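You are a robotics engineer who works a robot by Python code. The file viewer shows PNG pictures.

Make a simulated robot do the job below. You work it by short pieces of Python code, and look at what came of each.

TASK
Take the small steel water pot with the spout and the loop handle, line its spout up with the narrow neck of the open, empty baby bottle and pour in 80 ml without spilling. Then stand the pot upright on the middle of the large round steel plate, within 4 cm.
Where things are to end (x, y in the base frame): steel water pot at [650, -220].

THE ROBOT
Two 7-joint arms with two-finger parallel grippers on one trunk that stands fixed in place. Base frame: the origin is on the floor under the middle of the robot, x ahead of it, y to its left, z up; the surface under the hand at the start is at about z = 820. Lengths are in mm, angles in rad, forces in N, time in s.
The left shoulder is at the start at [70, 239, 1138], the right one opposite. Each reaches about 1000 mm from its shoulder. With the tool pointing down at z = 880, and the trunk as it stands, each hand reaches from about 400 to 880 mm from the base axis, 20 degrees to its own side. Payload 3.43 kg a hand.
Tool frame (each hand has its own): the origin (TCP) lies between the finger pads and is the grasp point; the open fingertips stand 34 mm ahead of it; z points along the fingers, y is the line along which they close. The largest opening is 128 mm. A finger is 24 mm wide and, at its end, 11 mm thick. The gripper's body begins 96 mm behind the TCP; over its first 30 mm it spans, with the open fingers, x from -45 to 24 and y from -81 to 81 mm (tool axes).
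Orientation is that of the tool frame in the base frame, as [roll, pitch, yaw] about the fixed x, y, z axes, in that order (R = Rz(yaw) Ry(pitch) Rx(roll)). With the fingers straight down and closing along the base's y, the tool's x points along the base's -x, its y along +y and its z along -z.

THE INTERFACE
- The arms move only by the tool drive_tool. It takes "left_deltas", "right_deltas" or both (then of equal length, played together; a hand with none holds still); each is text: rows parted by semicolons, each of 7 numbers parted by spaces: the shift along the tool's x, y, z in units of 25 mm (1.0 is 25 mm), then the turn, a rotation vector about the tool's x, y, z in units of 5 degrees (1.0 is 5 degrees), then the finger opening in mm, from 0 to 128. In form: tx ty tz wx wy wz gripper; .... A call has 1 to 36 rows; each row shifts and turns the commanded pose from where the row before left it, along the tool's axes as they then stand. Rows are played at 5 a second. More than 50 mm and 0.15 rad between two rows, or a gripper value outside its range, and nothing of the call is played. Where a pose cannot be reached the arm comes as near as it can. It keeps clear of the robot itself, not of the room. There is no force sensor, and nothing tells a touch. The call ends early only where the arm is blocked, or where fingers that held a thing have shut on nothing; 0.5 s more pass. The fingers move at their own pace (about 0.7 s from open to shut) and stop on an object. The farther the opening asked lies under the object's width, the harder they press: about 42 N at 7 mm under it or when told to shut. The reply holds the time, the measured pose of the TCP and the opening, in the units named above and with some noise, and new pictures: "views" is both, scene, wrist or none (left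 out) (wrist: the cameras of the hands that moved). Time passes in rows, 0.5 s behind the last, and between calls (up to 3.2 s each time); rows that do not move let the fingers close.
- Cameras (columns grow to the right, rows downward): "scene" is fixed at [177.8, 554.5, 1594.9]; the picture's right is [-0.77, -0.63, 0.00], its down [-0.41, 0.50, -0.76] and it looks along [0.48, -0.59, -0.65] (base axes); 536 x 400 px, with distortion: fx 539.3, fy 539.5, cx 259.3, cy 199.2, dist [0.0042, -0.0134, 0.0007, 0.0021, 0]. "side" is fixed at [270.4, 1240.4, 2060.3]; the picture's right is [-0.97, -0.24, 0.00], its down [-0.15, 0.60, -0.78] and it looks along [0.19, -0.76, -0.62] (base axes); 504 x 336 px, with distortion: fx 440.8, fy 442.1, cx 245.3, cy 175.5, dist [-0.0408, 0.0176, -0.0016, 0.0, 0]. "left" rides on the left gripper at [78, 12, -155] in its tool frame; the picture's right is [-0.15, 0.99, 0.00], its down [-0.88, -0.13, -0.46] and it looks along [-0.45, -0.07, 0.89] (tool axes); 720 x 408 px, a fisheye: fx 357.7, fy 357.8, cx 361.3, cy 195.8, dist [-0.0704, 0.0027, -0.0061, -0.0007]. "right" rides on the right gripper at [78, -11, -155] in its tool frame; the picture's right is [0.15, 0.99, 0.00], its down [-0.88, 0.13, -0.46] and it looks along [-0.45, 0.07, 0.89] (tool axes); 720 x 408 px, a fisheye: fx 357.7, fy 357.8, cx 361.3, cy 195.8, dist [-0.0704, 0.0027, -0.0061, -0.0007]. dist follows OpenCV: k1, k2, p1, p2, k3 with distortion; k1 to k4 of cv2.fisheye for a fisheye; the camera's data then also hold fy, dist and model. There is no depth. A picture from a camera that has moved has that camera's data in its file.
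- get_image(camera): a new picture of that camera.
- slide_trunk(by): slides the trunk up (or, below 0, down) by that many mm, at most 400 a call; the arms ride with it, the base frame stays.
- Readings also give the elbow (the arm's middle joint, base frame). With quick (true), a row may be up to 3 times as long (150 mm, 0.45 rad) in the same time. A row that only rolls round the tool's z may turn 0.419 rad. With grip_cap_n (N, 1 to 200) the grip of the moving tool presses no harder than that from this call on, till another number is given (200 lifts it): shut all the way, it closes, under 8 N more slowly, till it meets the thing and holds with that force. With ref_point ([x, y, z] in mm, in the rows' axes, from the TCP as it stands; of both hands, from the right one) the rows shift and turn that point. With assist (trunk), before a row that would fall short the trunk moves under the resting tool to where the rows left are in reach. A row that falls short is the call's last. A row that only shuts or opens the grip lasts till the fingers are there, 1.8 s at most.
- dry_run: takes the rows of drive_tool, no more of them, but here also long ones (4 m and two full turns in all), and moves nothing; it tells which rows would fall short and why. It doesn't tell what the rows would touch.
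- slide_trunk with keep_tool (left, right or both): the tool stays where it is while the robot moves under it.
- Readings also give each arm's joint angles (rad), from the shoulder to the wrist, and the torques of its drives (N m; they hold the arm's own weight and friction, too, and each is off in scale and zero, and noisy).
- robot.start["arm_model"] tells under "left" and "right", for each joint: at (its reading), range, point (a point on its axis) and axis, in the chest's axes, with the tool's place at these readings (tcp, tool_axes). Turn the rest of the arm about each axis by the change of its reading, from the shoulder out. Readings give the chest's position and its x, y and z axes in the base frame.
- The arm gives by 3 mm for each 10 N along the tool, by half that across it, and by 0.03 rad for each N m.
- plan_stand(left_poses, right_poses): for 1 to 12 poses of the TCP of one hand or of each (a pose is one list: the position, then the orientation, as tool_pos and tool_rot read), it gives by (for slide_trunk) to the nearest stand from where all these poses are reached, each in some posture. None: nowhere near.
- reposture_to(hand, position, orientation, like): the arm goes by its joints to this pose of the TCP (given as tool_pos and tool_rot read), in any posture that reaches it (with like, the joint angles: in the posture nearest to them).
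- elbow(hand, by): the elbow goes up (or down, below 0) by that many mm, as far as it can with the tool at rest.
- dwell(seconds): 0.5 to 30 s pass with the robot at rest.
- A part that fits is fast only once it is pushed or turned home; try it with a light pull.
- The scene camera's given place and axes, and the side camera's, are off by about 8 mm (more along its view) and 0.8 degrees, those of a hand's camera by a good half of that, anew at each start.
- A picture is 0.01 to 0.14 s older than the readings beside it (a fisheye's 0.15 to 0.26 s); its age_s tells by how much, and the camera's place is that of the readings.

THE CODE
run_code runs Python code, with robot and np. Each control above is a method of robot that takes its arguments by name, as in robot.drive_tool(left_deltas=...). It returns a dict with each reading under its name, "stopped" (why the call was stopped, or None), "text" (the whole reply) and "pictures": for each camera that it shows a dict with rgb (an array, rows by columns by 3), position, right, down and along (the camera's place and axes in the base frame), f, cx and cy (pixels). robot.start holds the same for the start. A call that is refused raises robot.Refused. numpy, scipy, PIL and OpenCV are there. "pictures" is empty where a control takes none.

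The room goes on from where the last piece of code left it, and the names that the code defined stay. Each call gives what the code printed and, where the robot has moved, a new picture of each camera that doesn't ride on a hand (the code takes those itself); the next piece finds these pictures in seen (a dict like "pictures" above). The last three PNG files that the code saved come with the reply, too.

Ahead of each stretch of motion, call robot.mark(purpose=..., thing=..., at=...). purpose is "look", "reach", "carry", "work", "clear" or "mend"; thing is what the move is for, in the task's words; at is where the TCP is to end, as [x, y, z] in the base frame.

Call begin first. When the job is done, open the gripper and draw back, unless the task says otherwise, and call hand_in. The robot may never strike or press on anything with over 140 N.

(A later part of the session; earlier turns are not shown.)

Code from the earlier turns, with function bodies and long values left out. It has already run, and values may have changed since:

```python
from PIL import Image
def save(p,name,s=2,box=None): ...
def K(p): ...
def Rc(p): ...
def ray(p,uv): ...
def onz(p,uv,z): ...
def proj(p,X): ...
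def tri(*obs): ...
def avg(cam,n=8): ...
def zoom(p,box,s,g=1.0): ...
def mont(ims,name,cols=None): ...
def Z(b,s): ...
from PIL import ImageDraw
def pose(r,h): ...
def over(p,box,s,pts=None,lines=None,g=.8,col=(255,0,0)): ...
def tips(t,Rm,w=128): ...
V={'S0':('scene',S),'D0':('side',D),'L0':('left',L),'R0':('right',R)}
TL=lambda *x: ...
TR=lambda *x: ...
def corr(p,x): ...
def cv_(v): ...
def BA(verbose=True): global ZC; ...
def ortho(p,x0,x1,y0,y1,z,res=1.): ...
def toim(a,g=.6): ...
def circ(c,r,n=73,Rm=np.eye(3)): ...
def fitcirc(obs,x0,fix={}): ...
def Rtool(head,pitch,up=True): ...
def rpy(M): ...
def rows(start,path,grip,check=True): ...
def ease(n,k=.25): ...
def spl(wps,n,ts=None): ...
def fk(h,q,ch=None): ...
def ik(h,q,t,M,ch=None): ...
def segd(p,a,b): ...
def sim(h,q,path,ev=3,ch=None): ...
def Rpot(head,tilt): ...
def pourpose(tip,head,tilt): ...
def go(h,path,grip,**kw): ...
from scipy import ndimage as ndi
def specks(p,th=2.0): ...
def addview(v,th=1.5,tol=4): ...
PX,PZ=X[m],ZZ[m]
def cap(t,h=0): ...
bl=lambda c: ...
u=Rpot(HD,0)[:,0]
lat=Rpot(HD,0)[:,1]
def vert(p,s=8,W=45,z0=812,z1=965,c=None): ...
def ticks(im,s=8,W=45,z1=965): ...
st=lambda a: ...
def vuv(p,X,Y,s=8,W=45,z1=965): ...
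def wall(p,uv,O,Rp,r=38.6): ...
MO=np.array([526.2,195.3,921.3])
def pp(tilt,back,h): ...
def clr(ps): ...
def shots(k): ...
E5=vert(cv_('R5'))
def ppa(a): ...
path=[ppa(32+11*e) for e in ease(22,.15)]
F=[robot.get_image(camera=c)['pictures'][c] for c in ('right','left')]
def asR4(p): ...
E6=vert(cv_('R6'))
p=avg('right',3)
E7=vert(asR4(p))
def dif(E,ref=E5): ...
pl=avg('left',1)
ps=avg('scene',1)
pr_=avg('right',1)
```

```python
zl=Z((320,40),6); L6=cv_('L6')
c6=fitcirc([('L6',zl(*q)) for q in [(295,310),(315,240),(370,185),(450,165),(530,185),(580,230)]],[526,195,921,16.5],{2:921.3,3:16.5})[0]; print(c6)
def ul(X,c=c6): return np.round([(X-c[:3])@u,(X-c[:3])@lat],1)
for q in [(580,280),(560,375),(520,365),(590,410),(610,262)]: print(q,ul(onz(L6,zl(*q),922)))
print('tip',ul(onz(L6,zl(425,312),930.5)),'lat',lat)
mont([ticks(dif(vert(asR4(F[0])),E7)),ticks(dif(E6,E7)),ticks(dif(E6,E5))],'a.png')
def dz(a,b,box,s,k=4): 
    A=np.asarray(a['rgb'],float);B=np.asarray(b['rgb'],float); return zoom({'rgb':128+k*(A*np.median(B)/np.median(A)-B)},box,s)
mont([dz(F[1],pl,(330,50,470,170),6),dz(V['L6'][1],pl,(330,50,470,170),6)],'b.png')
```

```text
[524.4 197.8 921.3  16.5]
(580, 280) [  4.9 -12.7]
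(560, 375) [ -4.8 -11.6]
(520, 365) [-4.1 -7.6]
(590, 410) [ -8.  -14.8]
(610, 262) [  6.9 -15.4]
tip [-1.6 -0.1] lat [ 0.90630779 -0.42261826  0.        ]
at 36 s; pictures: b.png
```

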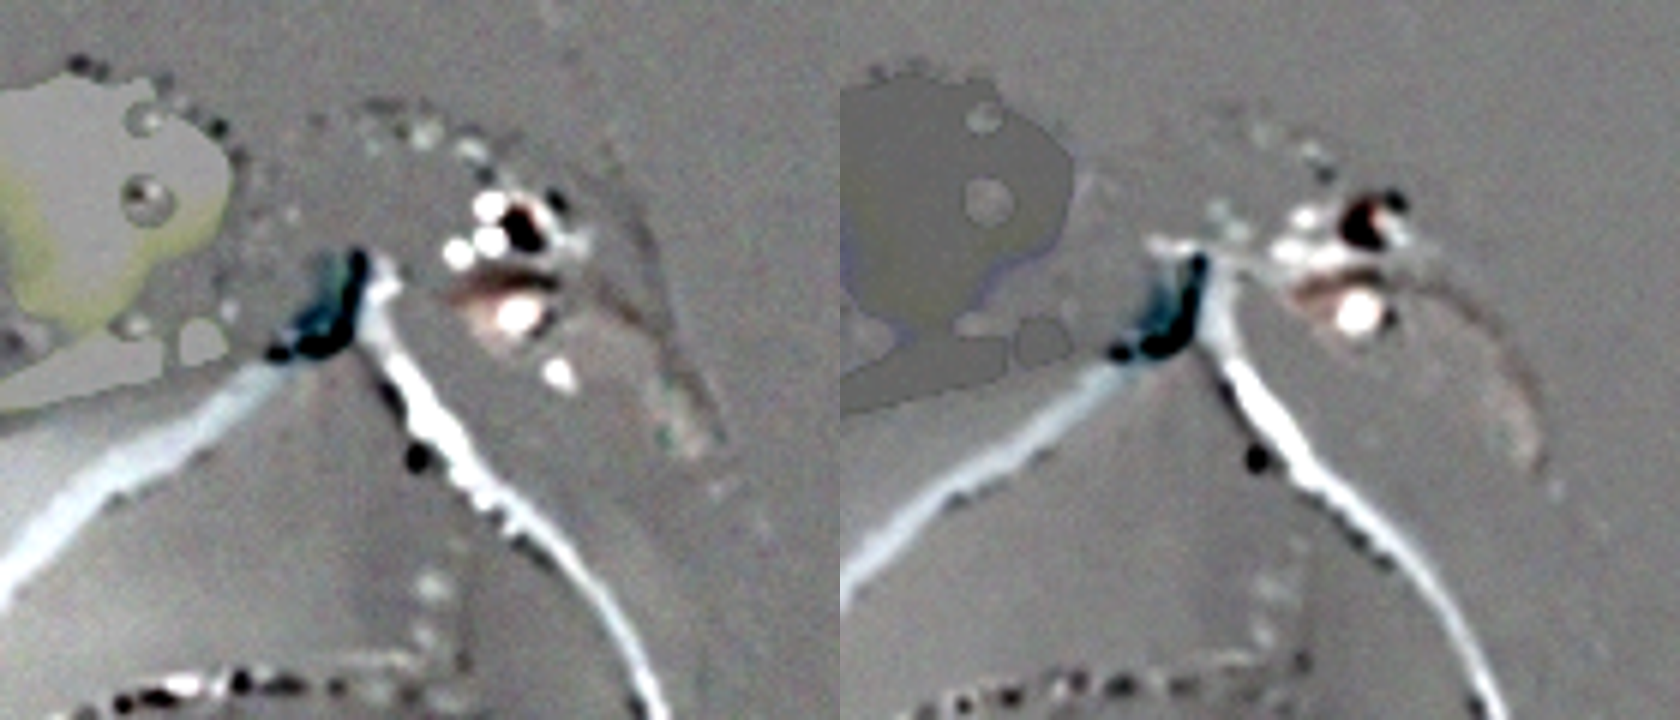

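View /workdir/runs/start0/a.png

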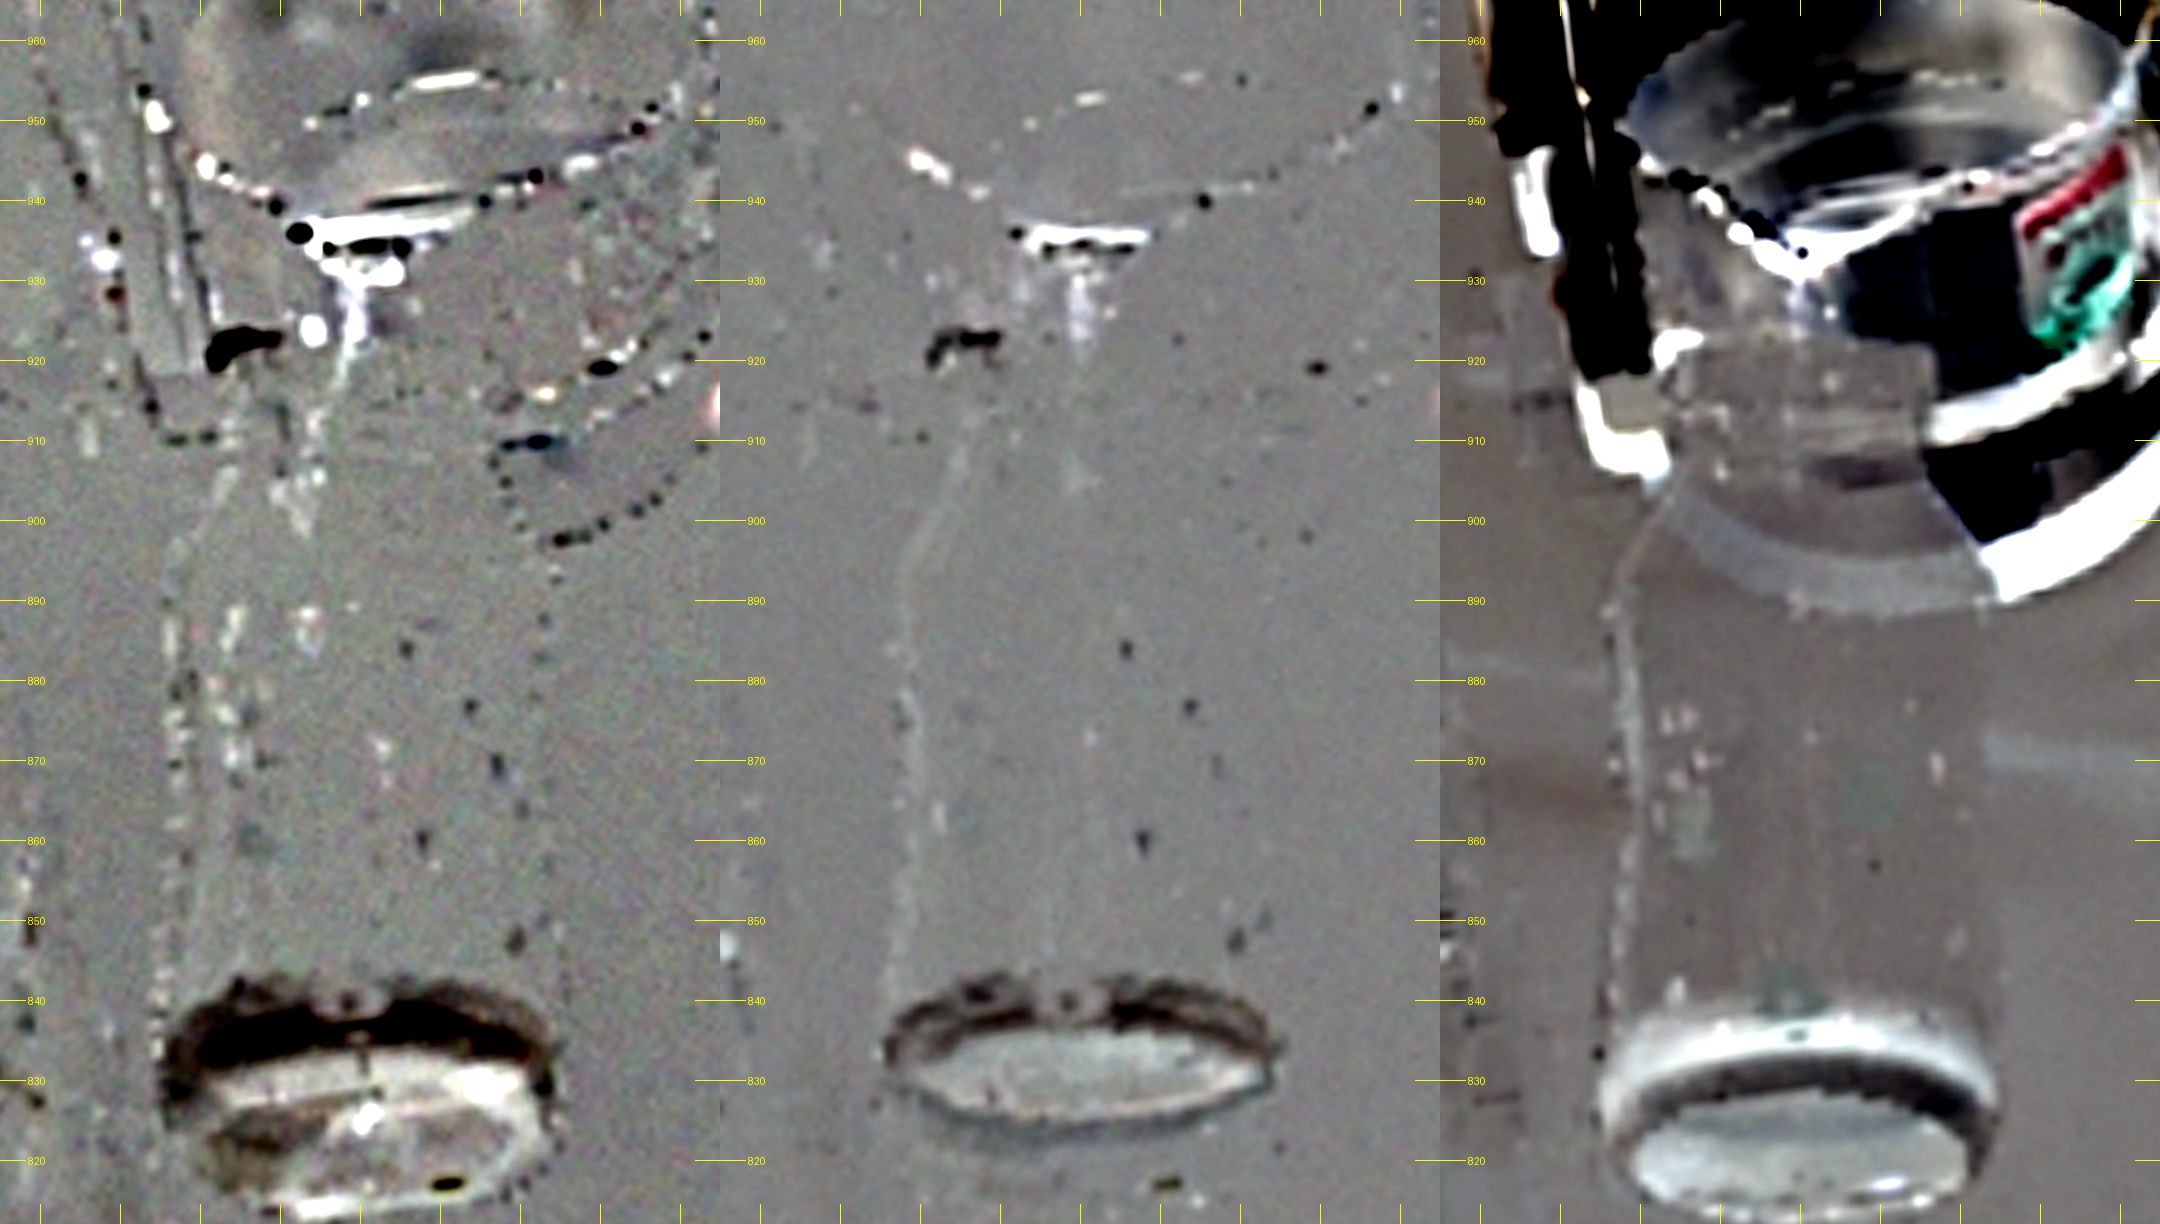

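```python
def cap2(t,r0=44,z0=70.3): a=np.radians(t); return .5e-3*((-(PX-r0)*np.sin(a)+(PZ-z0)*np.cos(a))<0).sum()
print([(t,round(cap2(t),1)) for t in range(38,58)])
def ppb(a):
    t,M=pp(a,np.interp(a,[43,44],[3,4.5]),np.interp(a,[43,44,50,55],[8.75,5.5,4,3.5])); return t+lat*np.interp(a,[43,44],[0,3]),M
print([(a,clr(ppb(a))) for a in (43,44,46,48,50,52,54)])
robot.mark(purpose='work',thing='pour 80 ml from the steel water pot into the baby bottle',at=ppb(50.5)[0].tolist())
path=[ppb(43+7.5*e) for e in ease(28,.12)]
r8=go('left',path,60)
F8=[robot.get_image(camera=c)['pictures'][c] for c in ('right','left','right','right')]
mont([ticks(toim(vert(asR4(F8[0])),.8)),ticks(dif(vert(asR4(F8[2])),E7))],'a.png')
mont([zoom(F8[1],(330,50,470,170),6,.7)],'b.png')
```

```text
[(38, np.float64(184.5)), (39, np.float64(177.7)), (40, np.float64(170.8)), (41, np.float64(164.0)), (42, np.float64(157.4)), (43, np.float64(150.7)), (44, np.float64(144.2)), (45, np.float64(138.8)), (46, np.float64(131.8)), (47, np.float64(126.0)), (48, np.float64(120.2)), (49, np.float64(114.5)), (50, np.float64(109.2)), (51, np.float64(104.0)), (52, np.float64(98.9)), (53, np.float64(93.9)), (54, np.float64(89.2)), (55, np.float64(84.5)), (56, np.float64(80.1)), (57, np.float64(75.7))]
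[(43, [5.5, 17.1]), (44, [4.3, 16.3]), (46, [4.4, 16.6]), (48, [4.4, 16.8]), (50, [4.3, 17.1]), (52, [4.1, 17.3]), (54, [3.9, 17.5])]
t 41.7 stop None pos [551.5 242.6 953.6] err [-2.4 -0.4  0.5] [-0.05  0.09  0.23] w 78.9
 q [1.559, 1.082, -1.47, 2.084, 1.691, -1.204, 2.3] tq [21.92, -0.84, 6.71, -0.27, -0.07, 0.86, 0.04] el [297.7, 603.7, 1140.1] chest [4.6, 0.6, 1138.1]
at 43 s; pictures: scene, side, a.png, b.png
```

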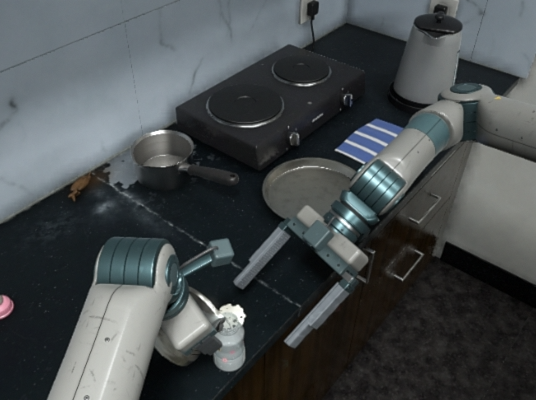

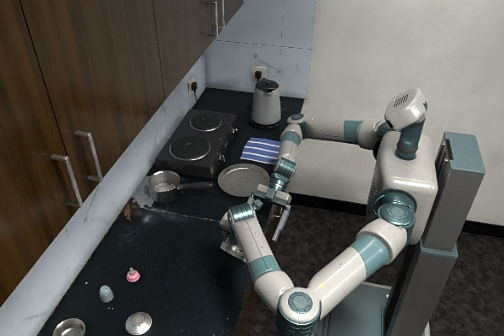

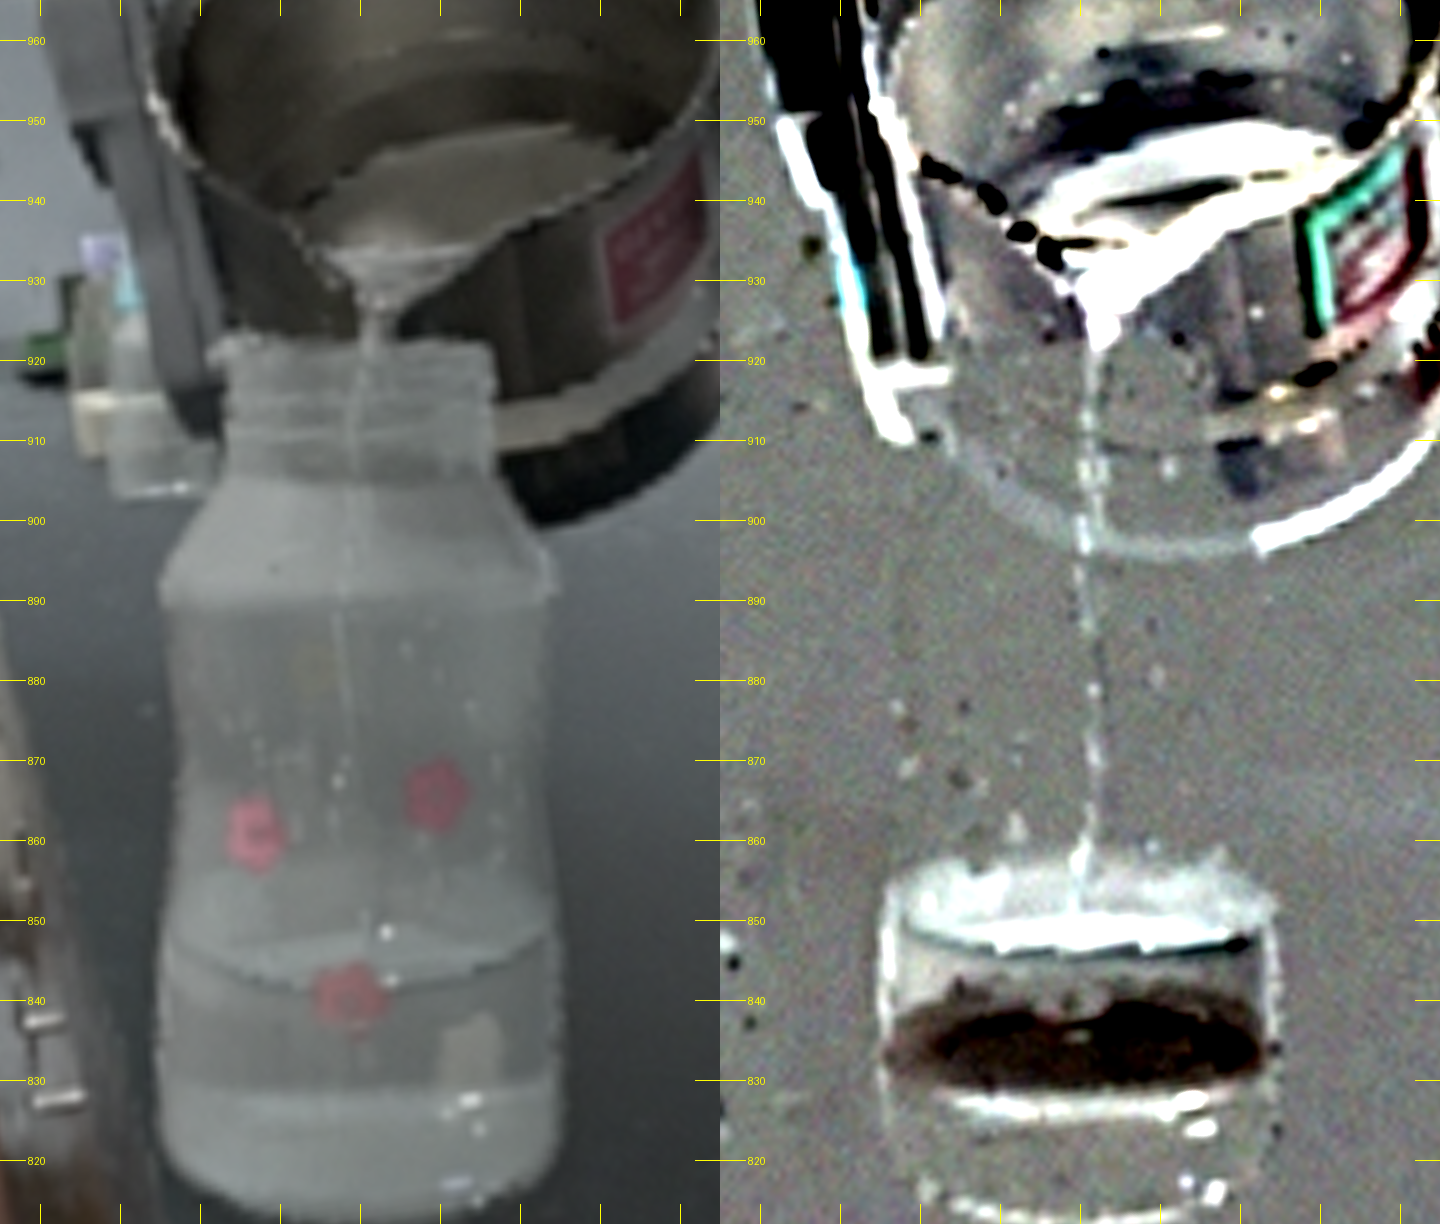

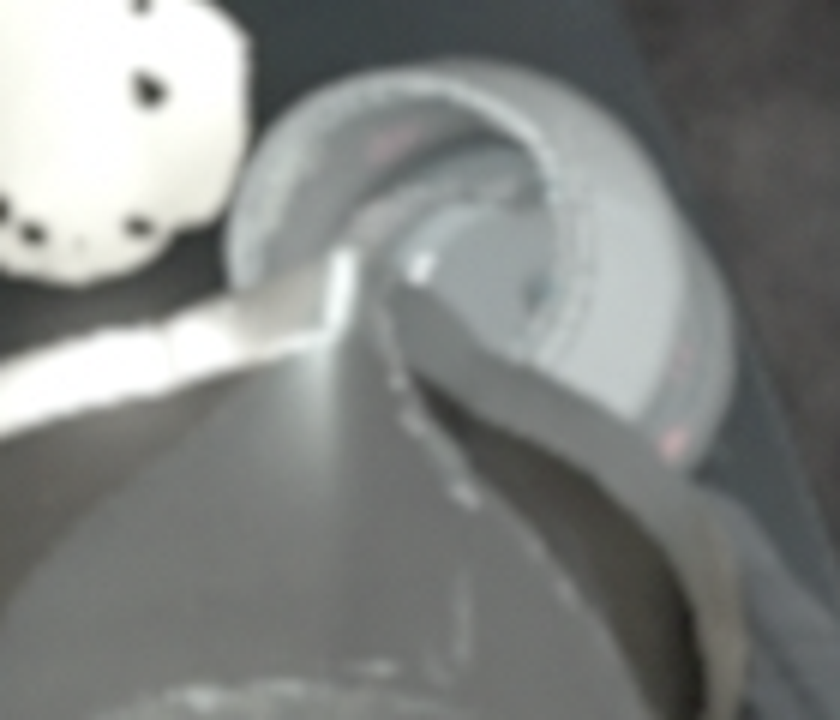

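```python
zi=np.arange(821.4,893,.1); ri=np.interp(zi,[821.4,823,825,838,850,860,868,880,892],[21.3,23.4,24.3,24.3,23.5,22.5,21.9,22.6,23.4]); Vi=np.cumsum(np.pi*ri**2*.1)/1000
vol=lambda z:np.interp(z,zi,Vi); lev=lambda v:np.interp(v,Vi,zi)
R4=cv_('R4'); Dh=np.hypot(*(R4['position']-MO)[:2]); zc=R4['position'][2]
def near2z(zn):
    z=zn
    for i in range(4): z=zc-(zc-zn)*(Dh-np.interp(z,zi,ri))/Dh
    return z
print(Dh,zc,lev(80),[(zn,round(near2z(zn),1),round(vol(near2z(zn)),1)) for zn in (825.5,841.5,845.7,850,852,854,856,858,860,862,864)])
p9=avg('right',2); E9=vert(asR4(p9))
mont([ticks(st(E9)),ticks(dif(E9,E7))],'a.png')
```

```text
256.6295168150714 932.4664287564466 867.4071729733521 [(825.5, np.float64(835.6), np.float64(26.0)), (841.5, np.float64(849.8), np.float64(51.6)), (845.7, np.float64(853.5), np.float64(57.9)), (850, np.float64(857.3), np.float64(64.2)), (852, np.float64(859.1), np.float64(67.0)), (854, np.float64(860.9), np.float64(69.9)), (856, np.float64(862.6), np.float64(72.7)), (858, np.float64(864.4), np.float64(75.5)), (860, np.float64(866.2), np.float64(78.2)), (862, np.float64(868.0), np.float64(80.9)), (864, np.float64(869.9), np.float64(83.7))]
at 46 s; pictures: a.png
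```

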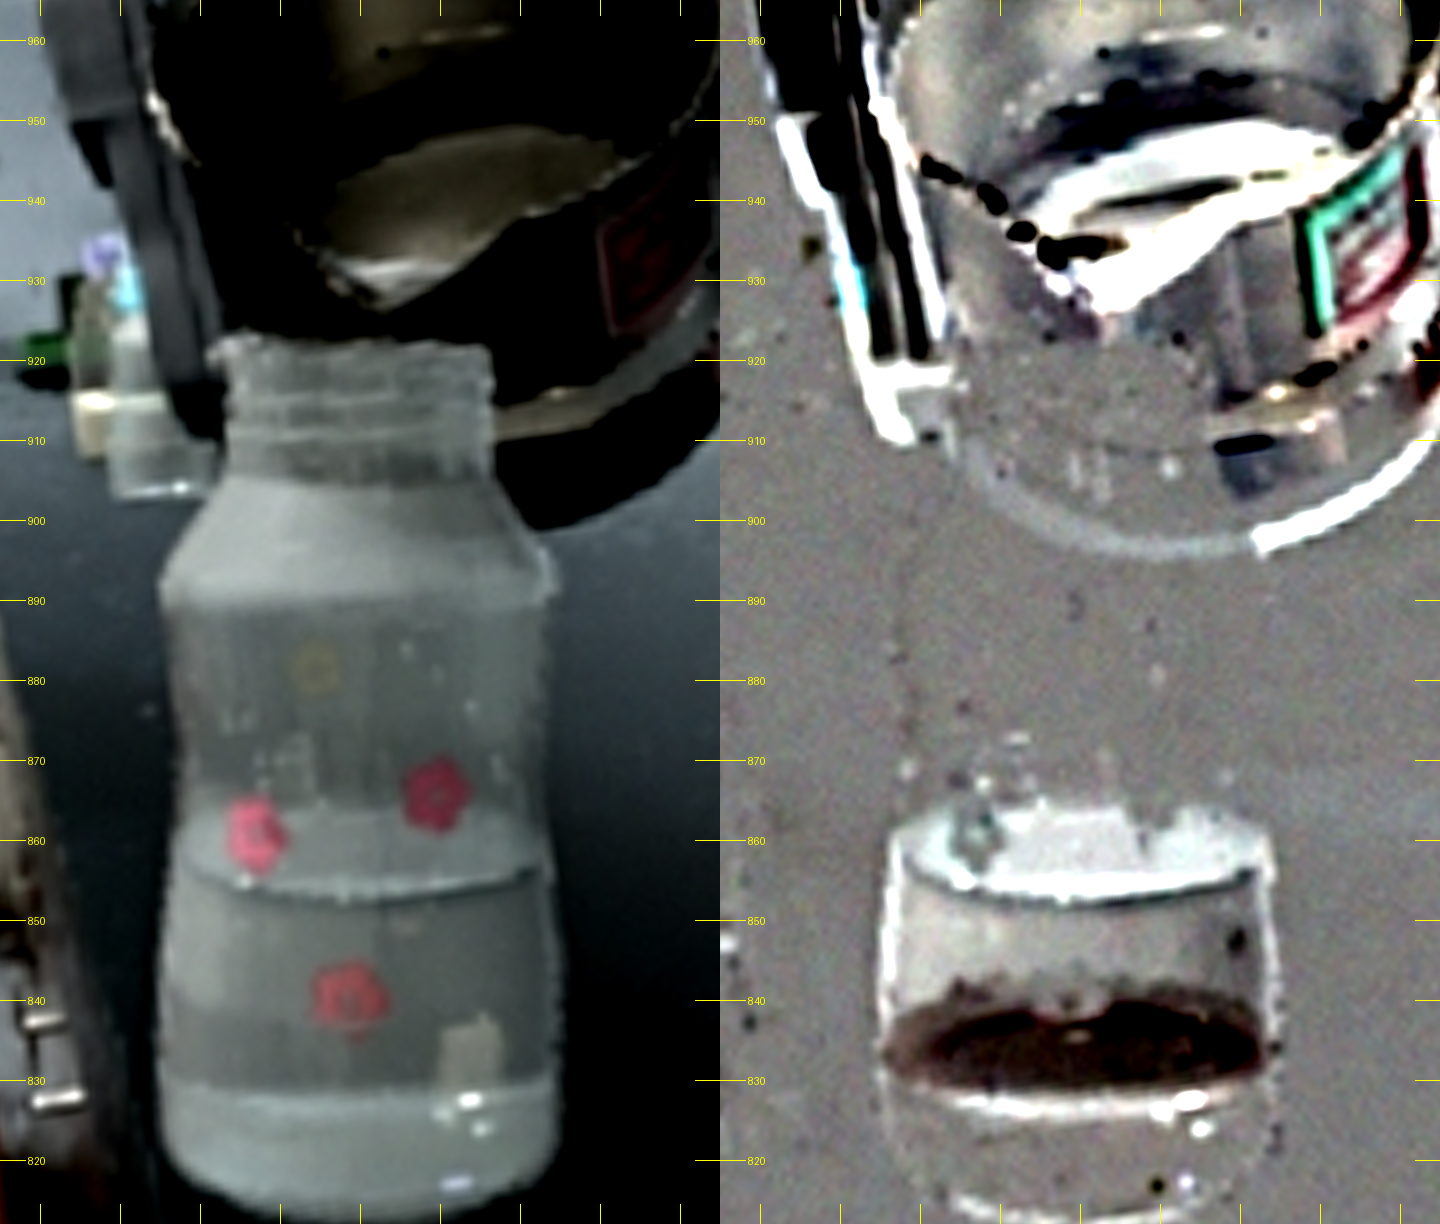

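```python
p9=avg('right',6); E9=vert(asR4(p9))
def prow(E,z,w=3): i=int((965-z)*8); return E[i-8*w:i+8*w].mean((0,2))
xs=-45+(np.arange(720)+.5)/8
k=np.median(E5[400:1200,590:710])/np.median(E9[400:1200,590:710])
for z in (830,838,846,853,860,868,876):
    a=prow(E5,z,2); b=prow(E9,z,2)*k; ga=np.gradient(a); gb=np.gradient(b); gd=np.gradient(b-a)
    l=(xs>-29)&(xs<-20); r_=(xs>20)&(xs<29)
    f=lambda g:(xs[l][np.argmax(g[l])],xs[r_][np.argmin(g[r_])])
    print(z,[round((f(g)[1]-f(g)[0])/2,2) for g in (ga,gb,gd)],f(ga))
im=Image.new('RGB',(1440,900),'white'); d=ImageDraw.Draw(im)
for j,z in enumerate((838,848)):
    for E,c,kk in ((E5,'red',1),(E9,'blue',k)):
        d.line([(2*i,450*j+450-(v*kk-50)*5) for i,v in enumerate(prow(E,z,2))],fill=c)
for a in list(range(-27,-20))+list(range(21,28)): d.line([((a+45)*16,0),((a+45)*16,900)],fill=(200,200,200) if a%5 else (0,0,0))
im.save('a.png')
mont([ticks(toim((vert(asR4(x),s=14,W=32,z0=808,z1=875)-60)*2.6,1),14,32,875) for x in (V['R5'][1],p9)],'b.png')
```

```text
830 [np.float64(25.5), np.float64(25.25), np.float64(24.81)] (np.float64(-25.4375), np.float64(25.5625))
838 [np.float64(25.44), np.float64(25.44), np.float64(24.69)] (np.float64(-25.3125), np.float64(25.5625))
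846 [np.float64(25.19), np.float64(24.81), np.float64(24.69)] (np.float64(-24.6875), np.float64(25.6875))
853 [np.float64(24.31), np.float64(23.94), np.float64(24.06)] (np.float64(-23.9375), np.float64(24.6875))
860 [np.float64(23.44), np.float64(23.81), np.float64(23.75)] (np.float64(-23.0625), np.float64(23.8125))
868 [np.float64(22.94), np.float64(21.44), np.float64(24.25)] (np.float64(-23.1875), np.float64(22.6875))
876 [np.float64(23.44), np.float64(23.44), np.float64(25.12)] (np.float64(-23.3125), np.float64(23.5625))
at 49 s; pictures: a.png, b.png
```

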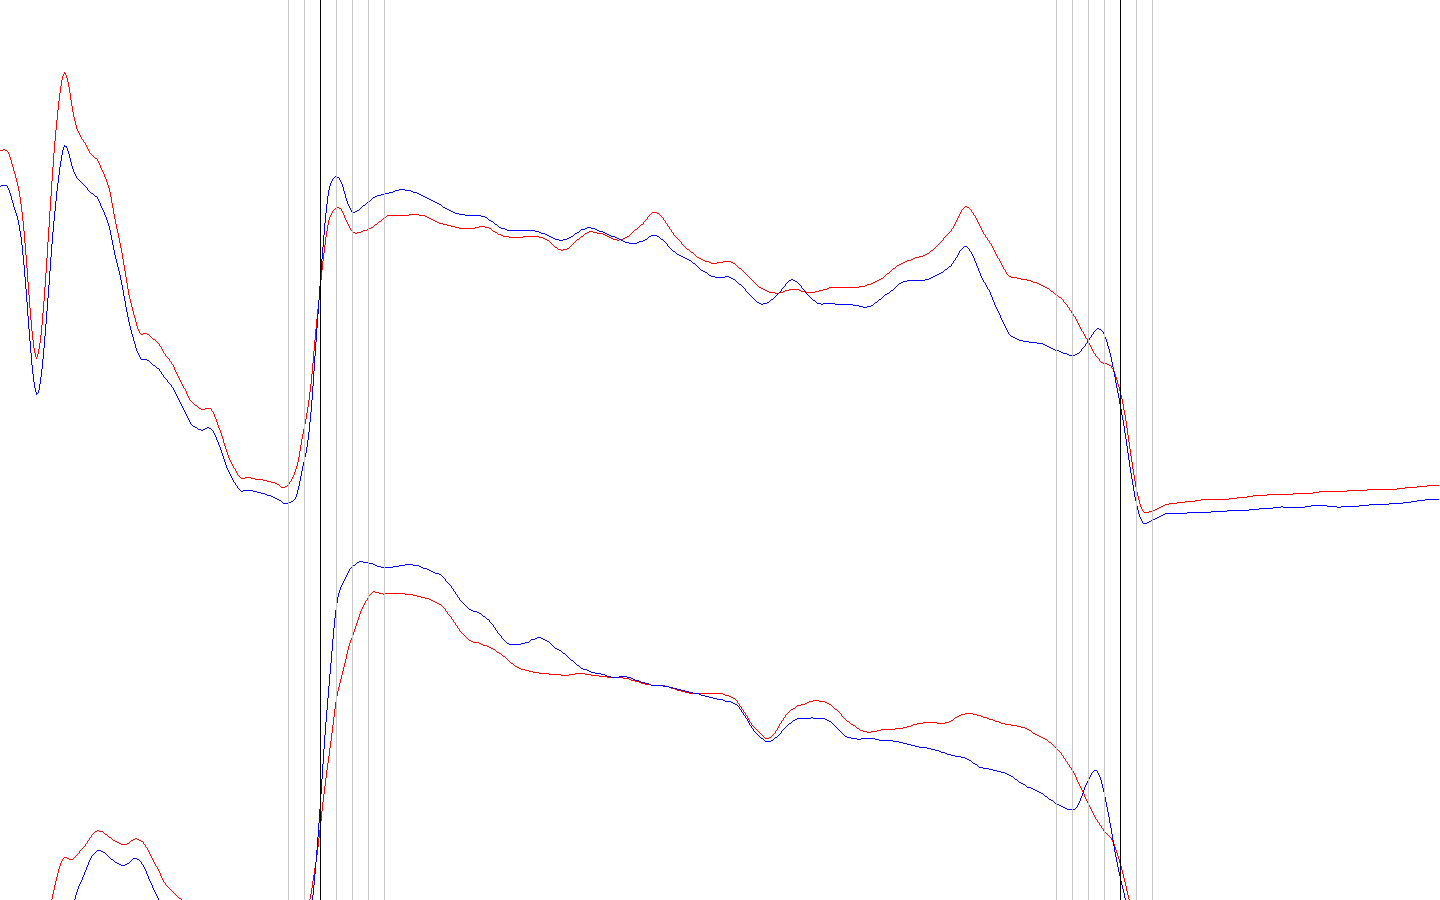

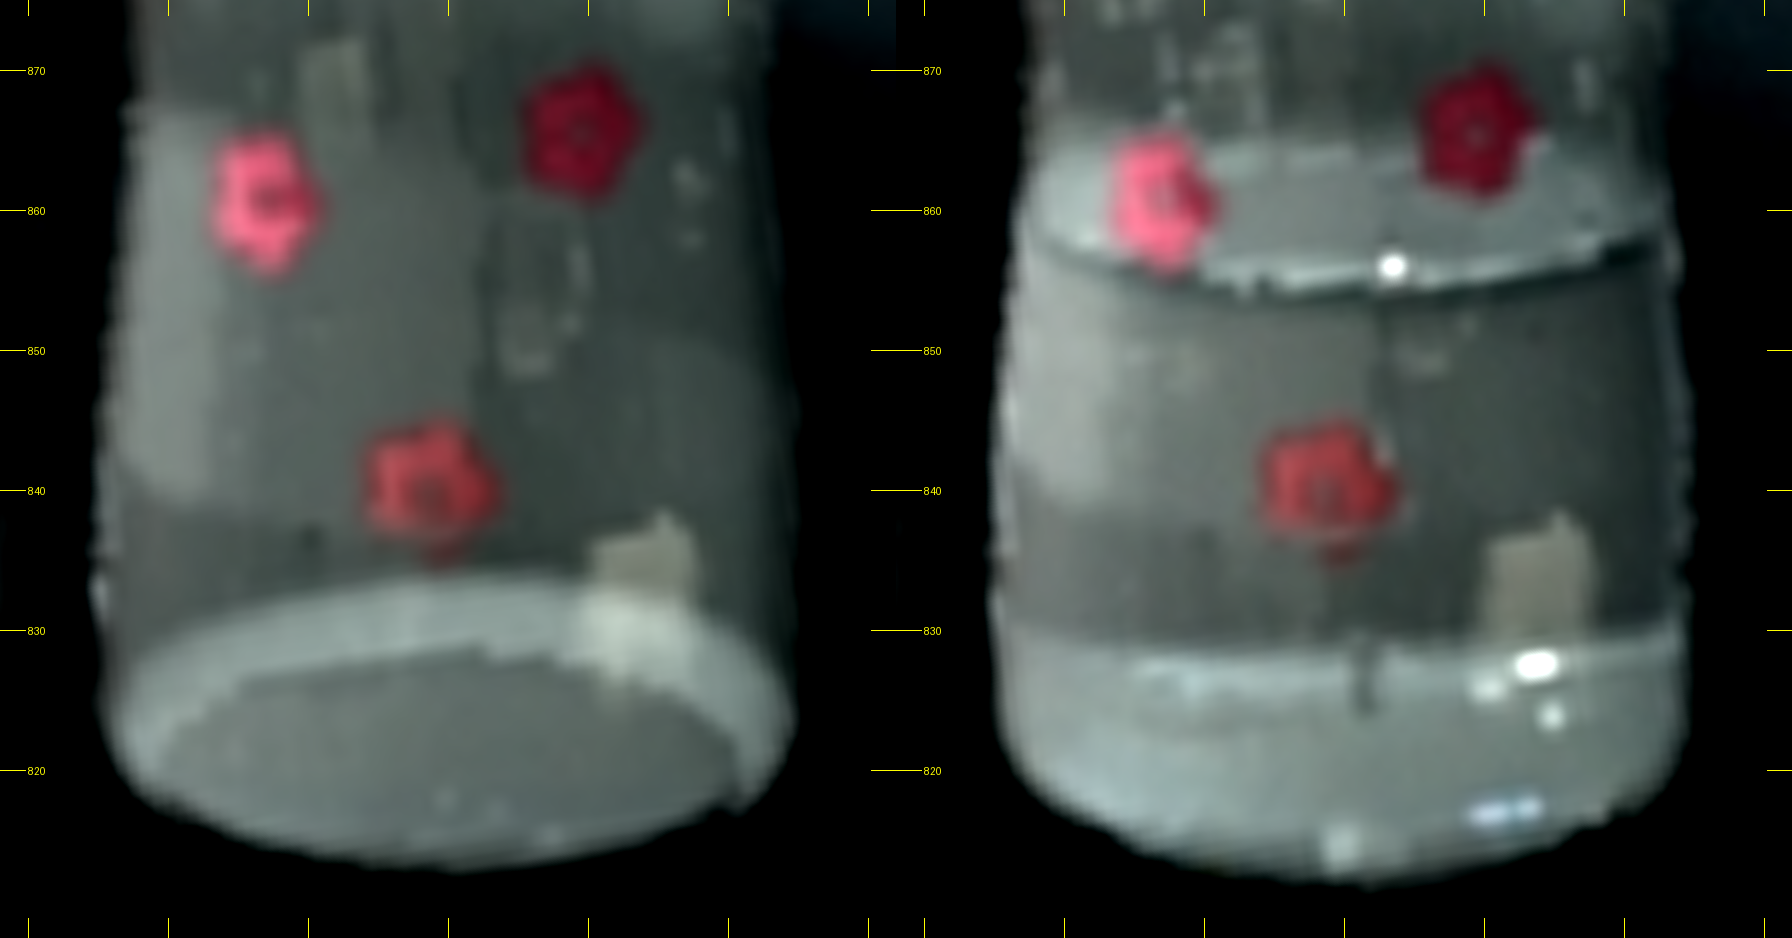

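```python
zi=np.arange(820.7,893,.1); ri=np.interp(zi,[820.7,822.4,824.5,838,846,853,860,868,880,892],[20.8,23.2,24.45,24.45,24.2,23.4,22.6,22.05,22.8,23.6]); Vi=np.cumsum(np.pi*ri**2*.1)/1000
def readlev(p):
    E=vert(asR4(p)); c=E[:,320:385].mean((1,2)); z=965-(np.arange(len(c))+.5)/8; g=np.gradient(ndi.gaussian_filter1d(c,3)); m=(z>849)&(z<875)
    zn=z[m][np.argmin(g[m])]-1.7; return round(zn,1),round(near2z(zn),1),round(vol(near2z(zn)),1)
print(readlev(p9))
robot.mark(purpose='work',thing='pour 80 ml from the steel water pot into the baby bottle',at=ppb(52.5)[0].tolist())
path=[ppb(50.5+2*e) for e in ease(6,.2)]
r10=go('left',path,60)
for i in range(4):
    p10=robot.get_image(camera='right')['pictures']['right']; print(readlev(p10))
mont([ticks(st(vert(asR4(p10)))),ticks(dif(vert(asR4(p10)),E7))],'a.png')
```

```text
(np.float64(853.0), np.float64(860.0), np.float64(70.8))
t 50.2 stop None pos [551.7 241.7 955.1] err [-1.8 -0.4  0.4] [ 0.17  0.33 -0.01] w 78.9
 q [1.573, 1.07, -1.473, 2.096, 1.663, -1.229, 2.325] tq [21.59, -0.7, 6.71, -0.5, -0.01, 0.87, -0.04] el [303.4, 597.0, 1140.6] chest [4.6, 0.4, 1138.1]
(np.float64(855.2), np.float64(862.0), np.float64(74.0))
(np.float64(855.1), np.float64(861.9), np.float64(73.8))
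(np.float64(855.7), np.float64(862.4), np.float64(74.7))
(np.float64(856.7), np.float64(863.3), np.float64(76.1))
at 51 s; pictures: scene, side, a.png
```

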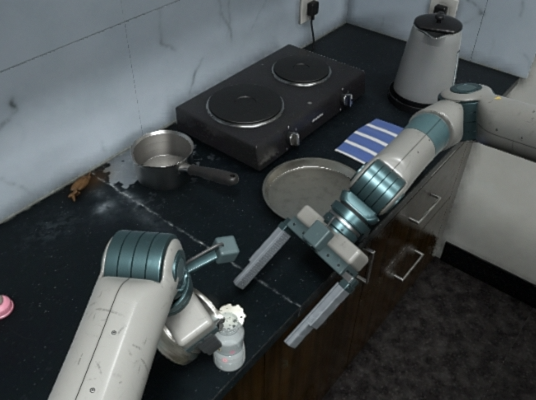

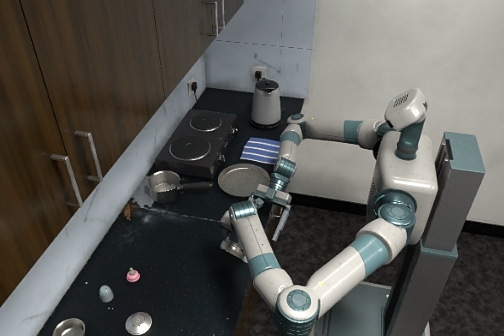

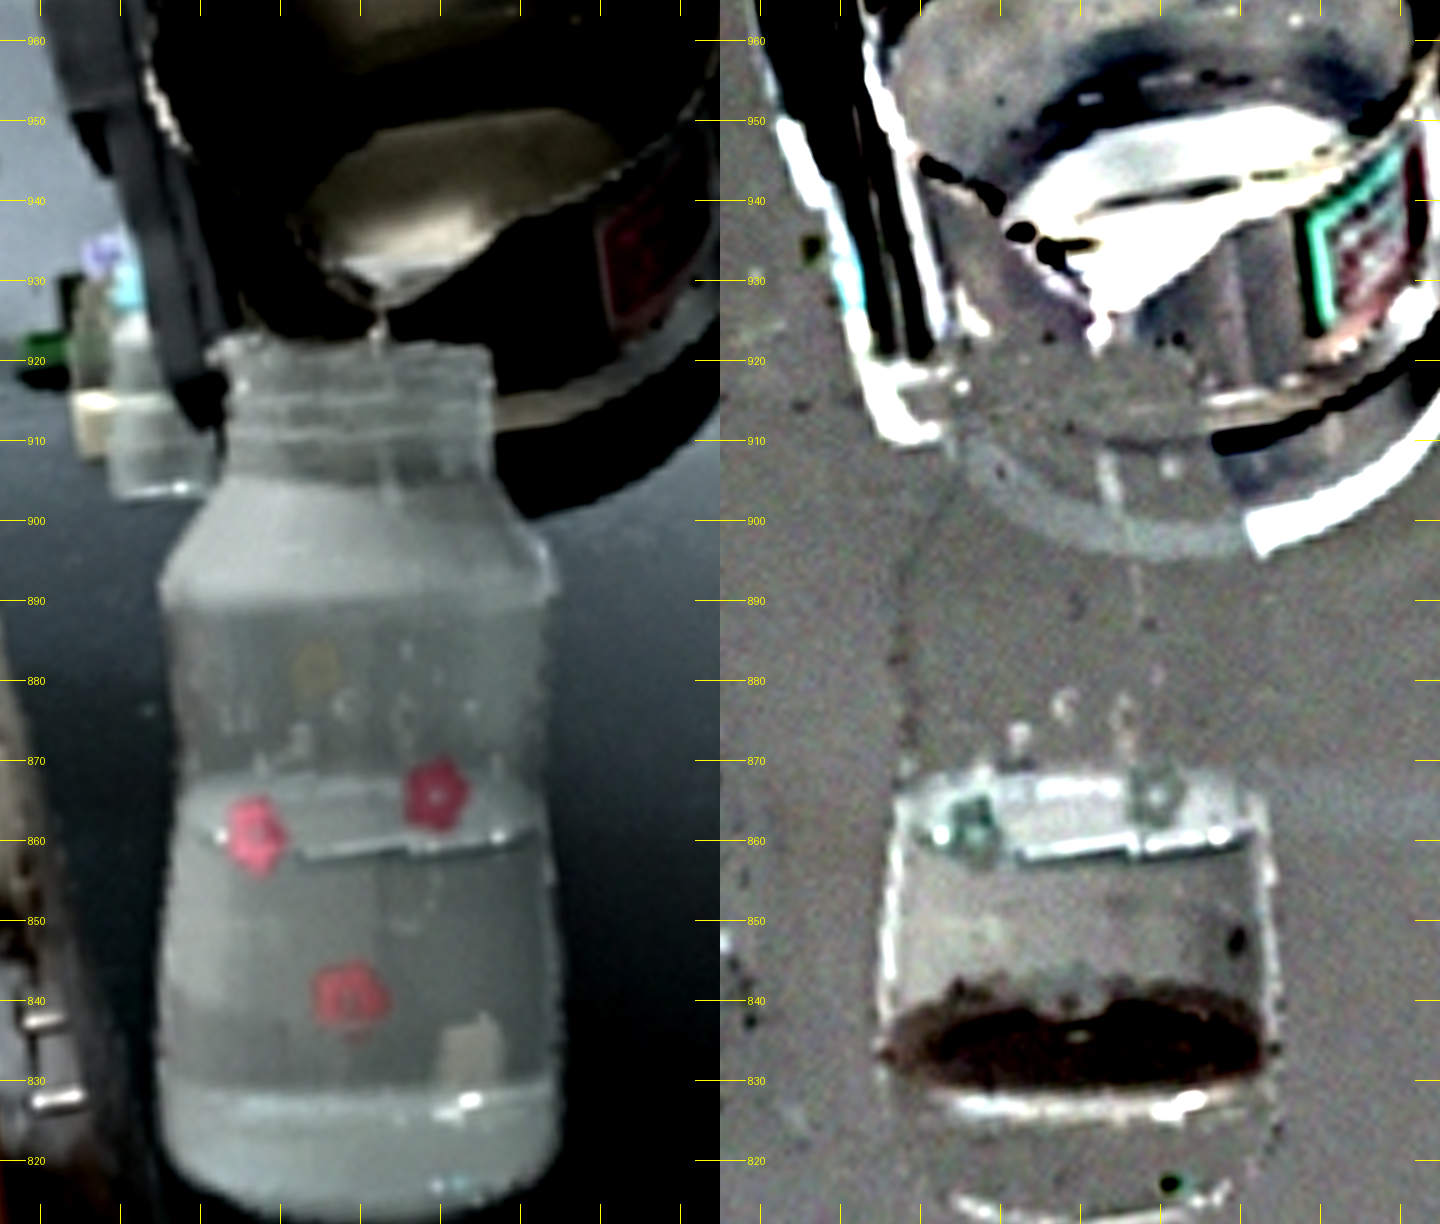

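```python
def ppc(a):
    if a>=44: return ppb(a)
    t,M=pp(a,np.interp(a,[0,20,32,44],[22,12,5,4.5]),np.interp(a,[0,20,32,38,44],[75,38,17,10,5.5])); return t+3*lat,M
path=[ppc(52.5*(1-e)) for e in ease(16,.3)]
cl=[clr(p) for p in path]; assert min(map(min,cl))>3.8, cl
for i in range(10):
    p11=robot.get_image(camera='right')['pictures']['right']; v=readlev(p11); print(v)
    if v[2]>=79.8: break
if v[2]>=78.5:
    robot.mark(purpose='work',thing='end the pour: tip the steel water pot back upright',at=path[-1][0].tolist())
    r11=go('left',path,60)
    shots('11'); print(readlev(V['R11'][1]))
    E11=vert(cv_('R11')); mont([ticks(st(E11)),ticks(dif(E11,E5))],'a.png')
    zoom(V['R11'][1],(0,0,720,408),2.2,.8).rotate(180).save('b.png')
    zoom(V['L11'][1],(255,75,475,285),5.5,.7).save('c.png')
```

```text
(np.float64(860.5), np.float64(866.7), np.float64(81.3))
t 58.6 stop None pos [558.5 261.9 973.4] err [-4.1  0.3 -0.9] [ 0.42  0.18 -0.08] w 78.9
 q [1.206, 1.143, -1.279, 1.676, 2.613, -1.164, 1.696] tq [21.93, 6.54, 7.16, -0.1, 0.81, 0.37, 0.04] el [266.0, 614.9, 1072.2] chest [4.5, 0.8, 1138.2]
(np.float64(859.2), np.float64(865.6), np.float64(79.6))
at 59 s; pictures: scene, side, a.png, b.png, c.png
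```

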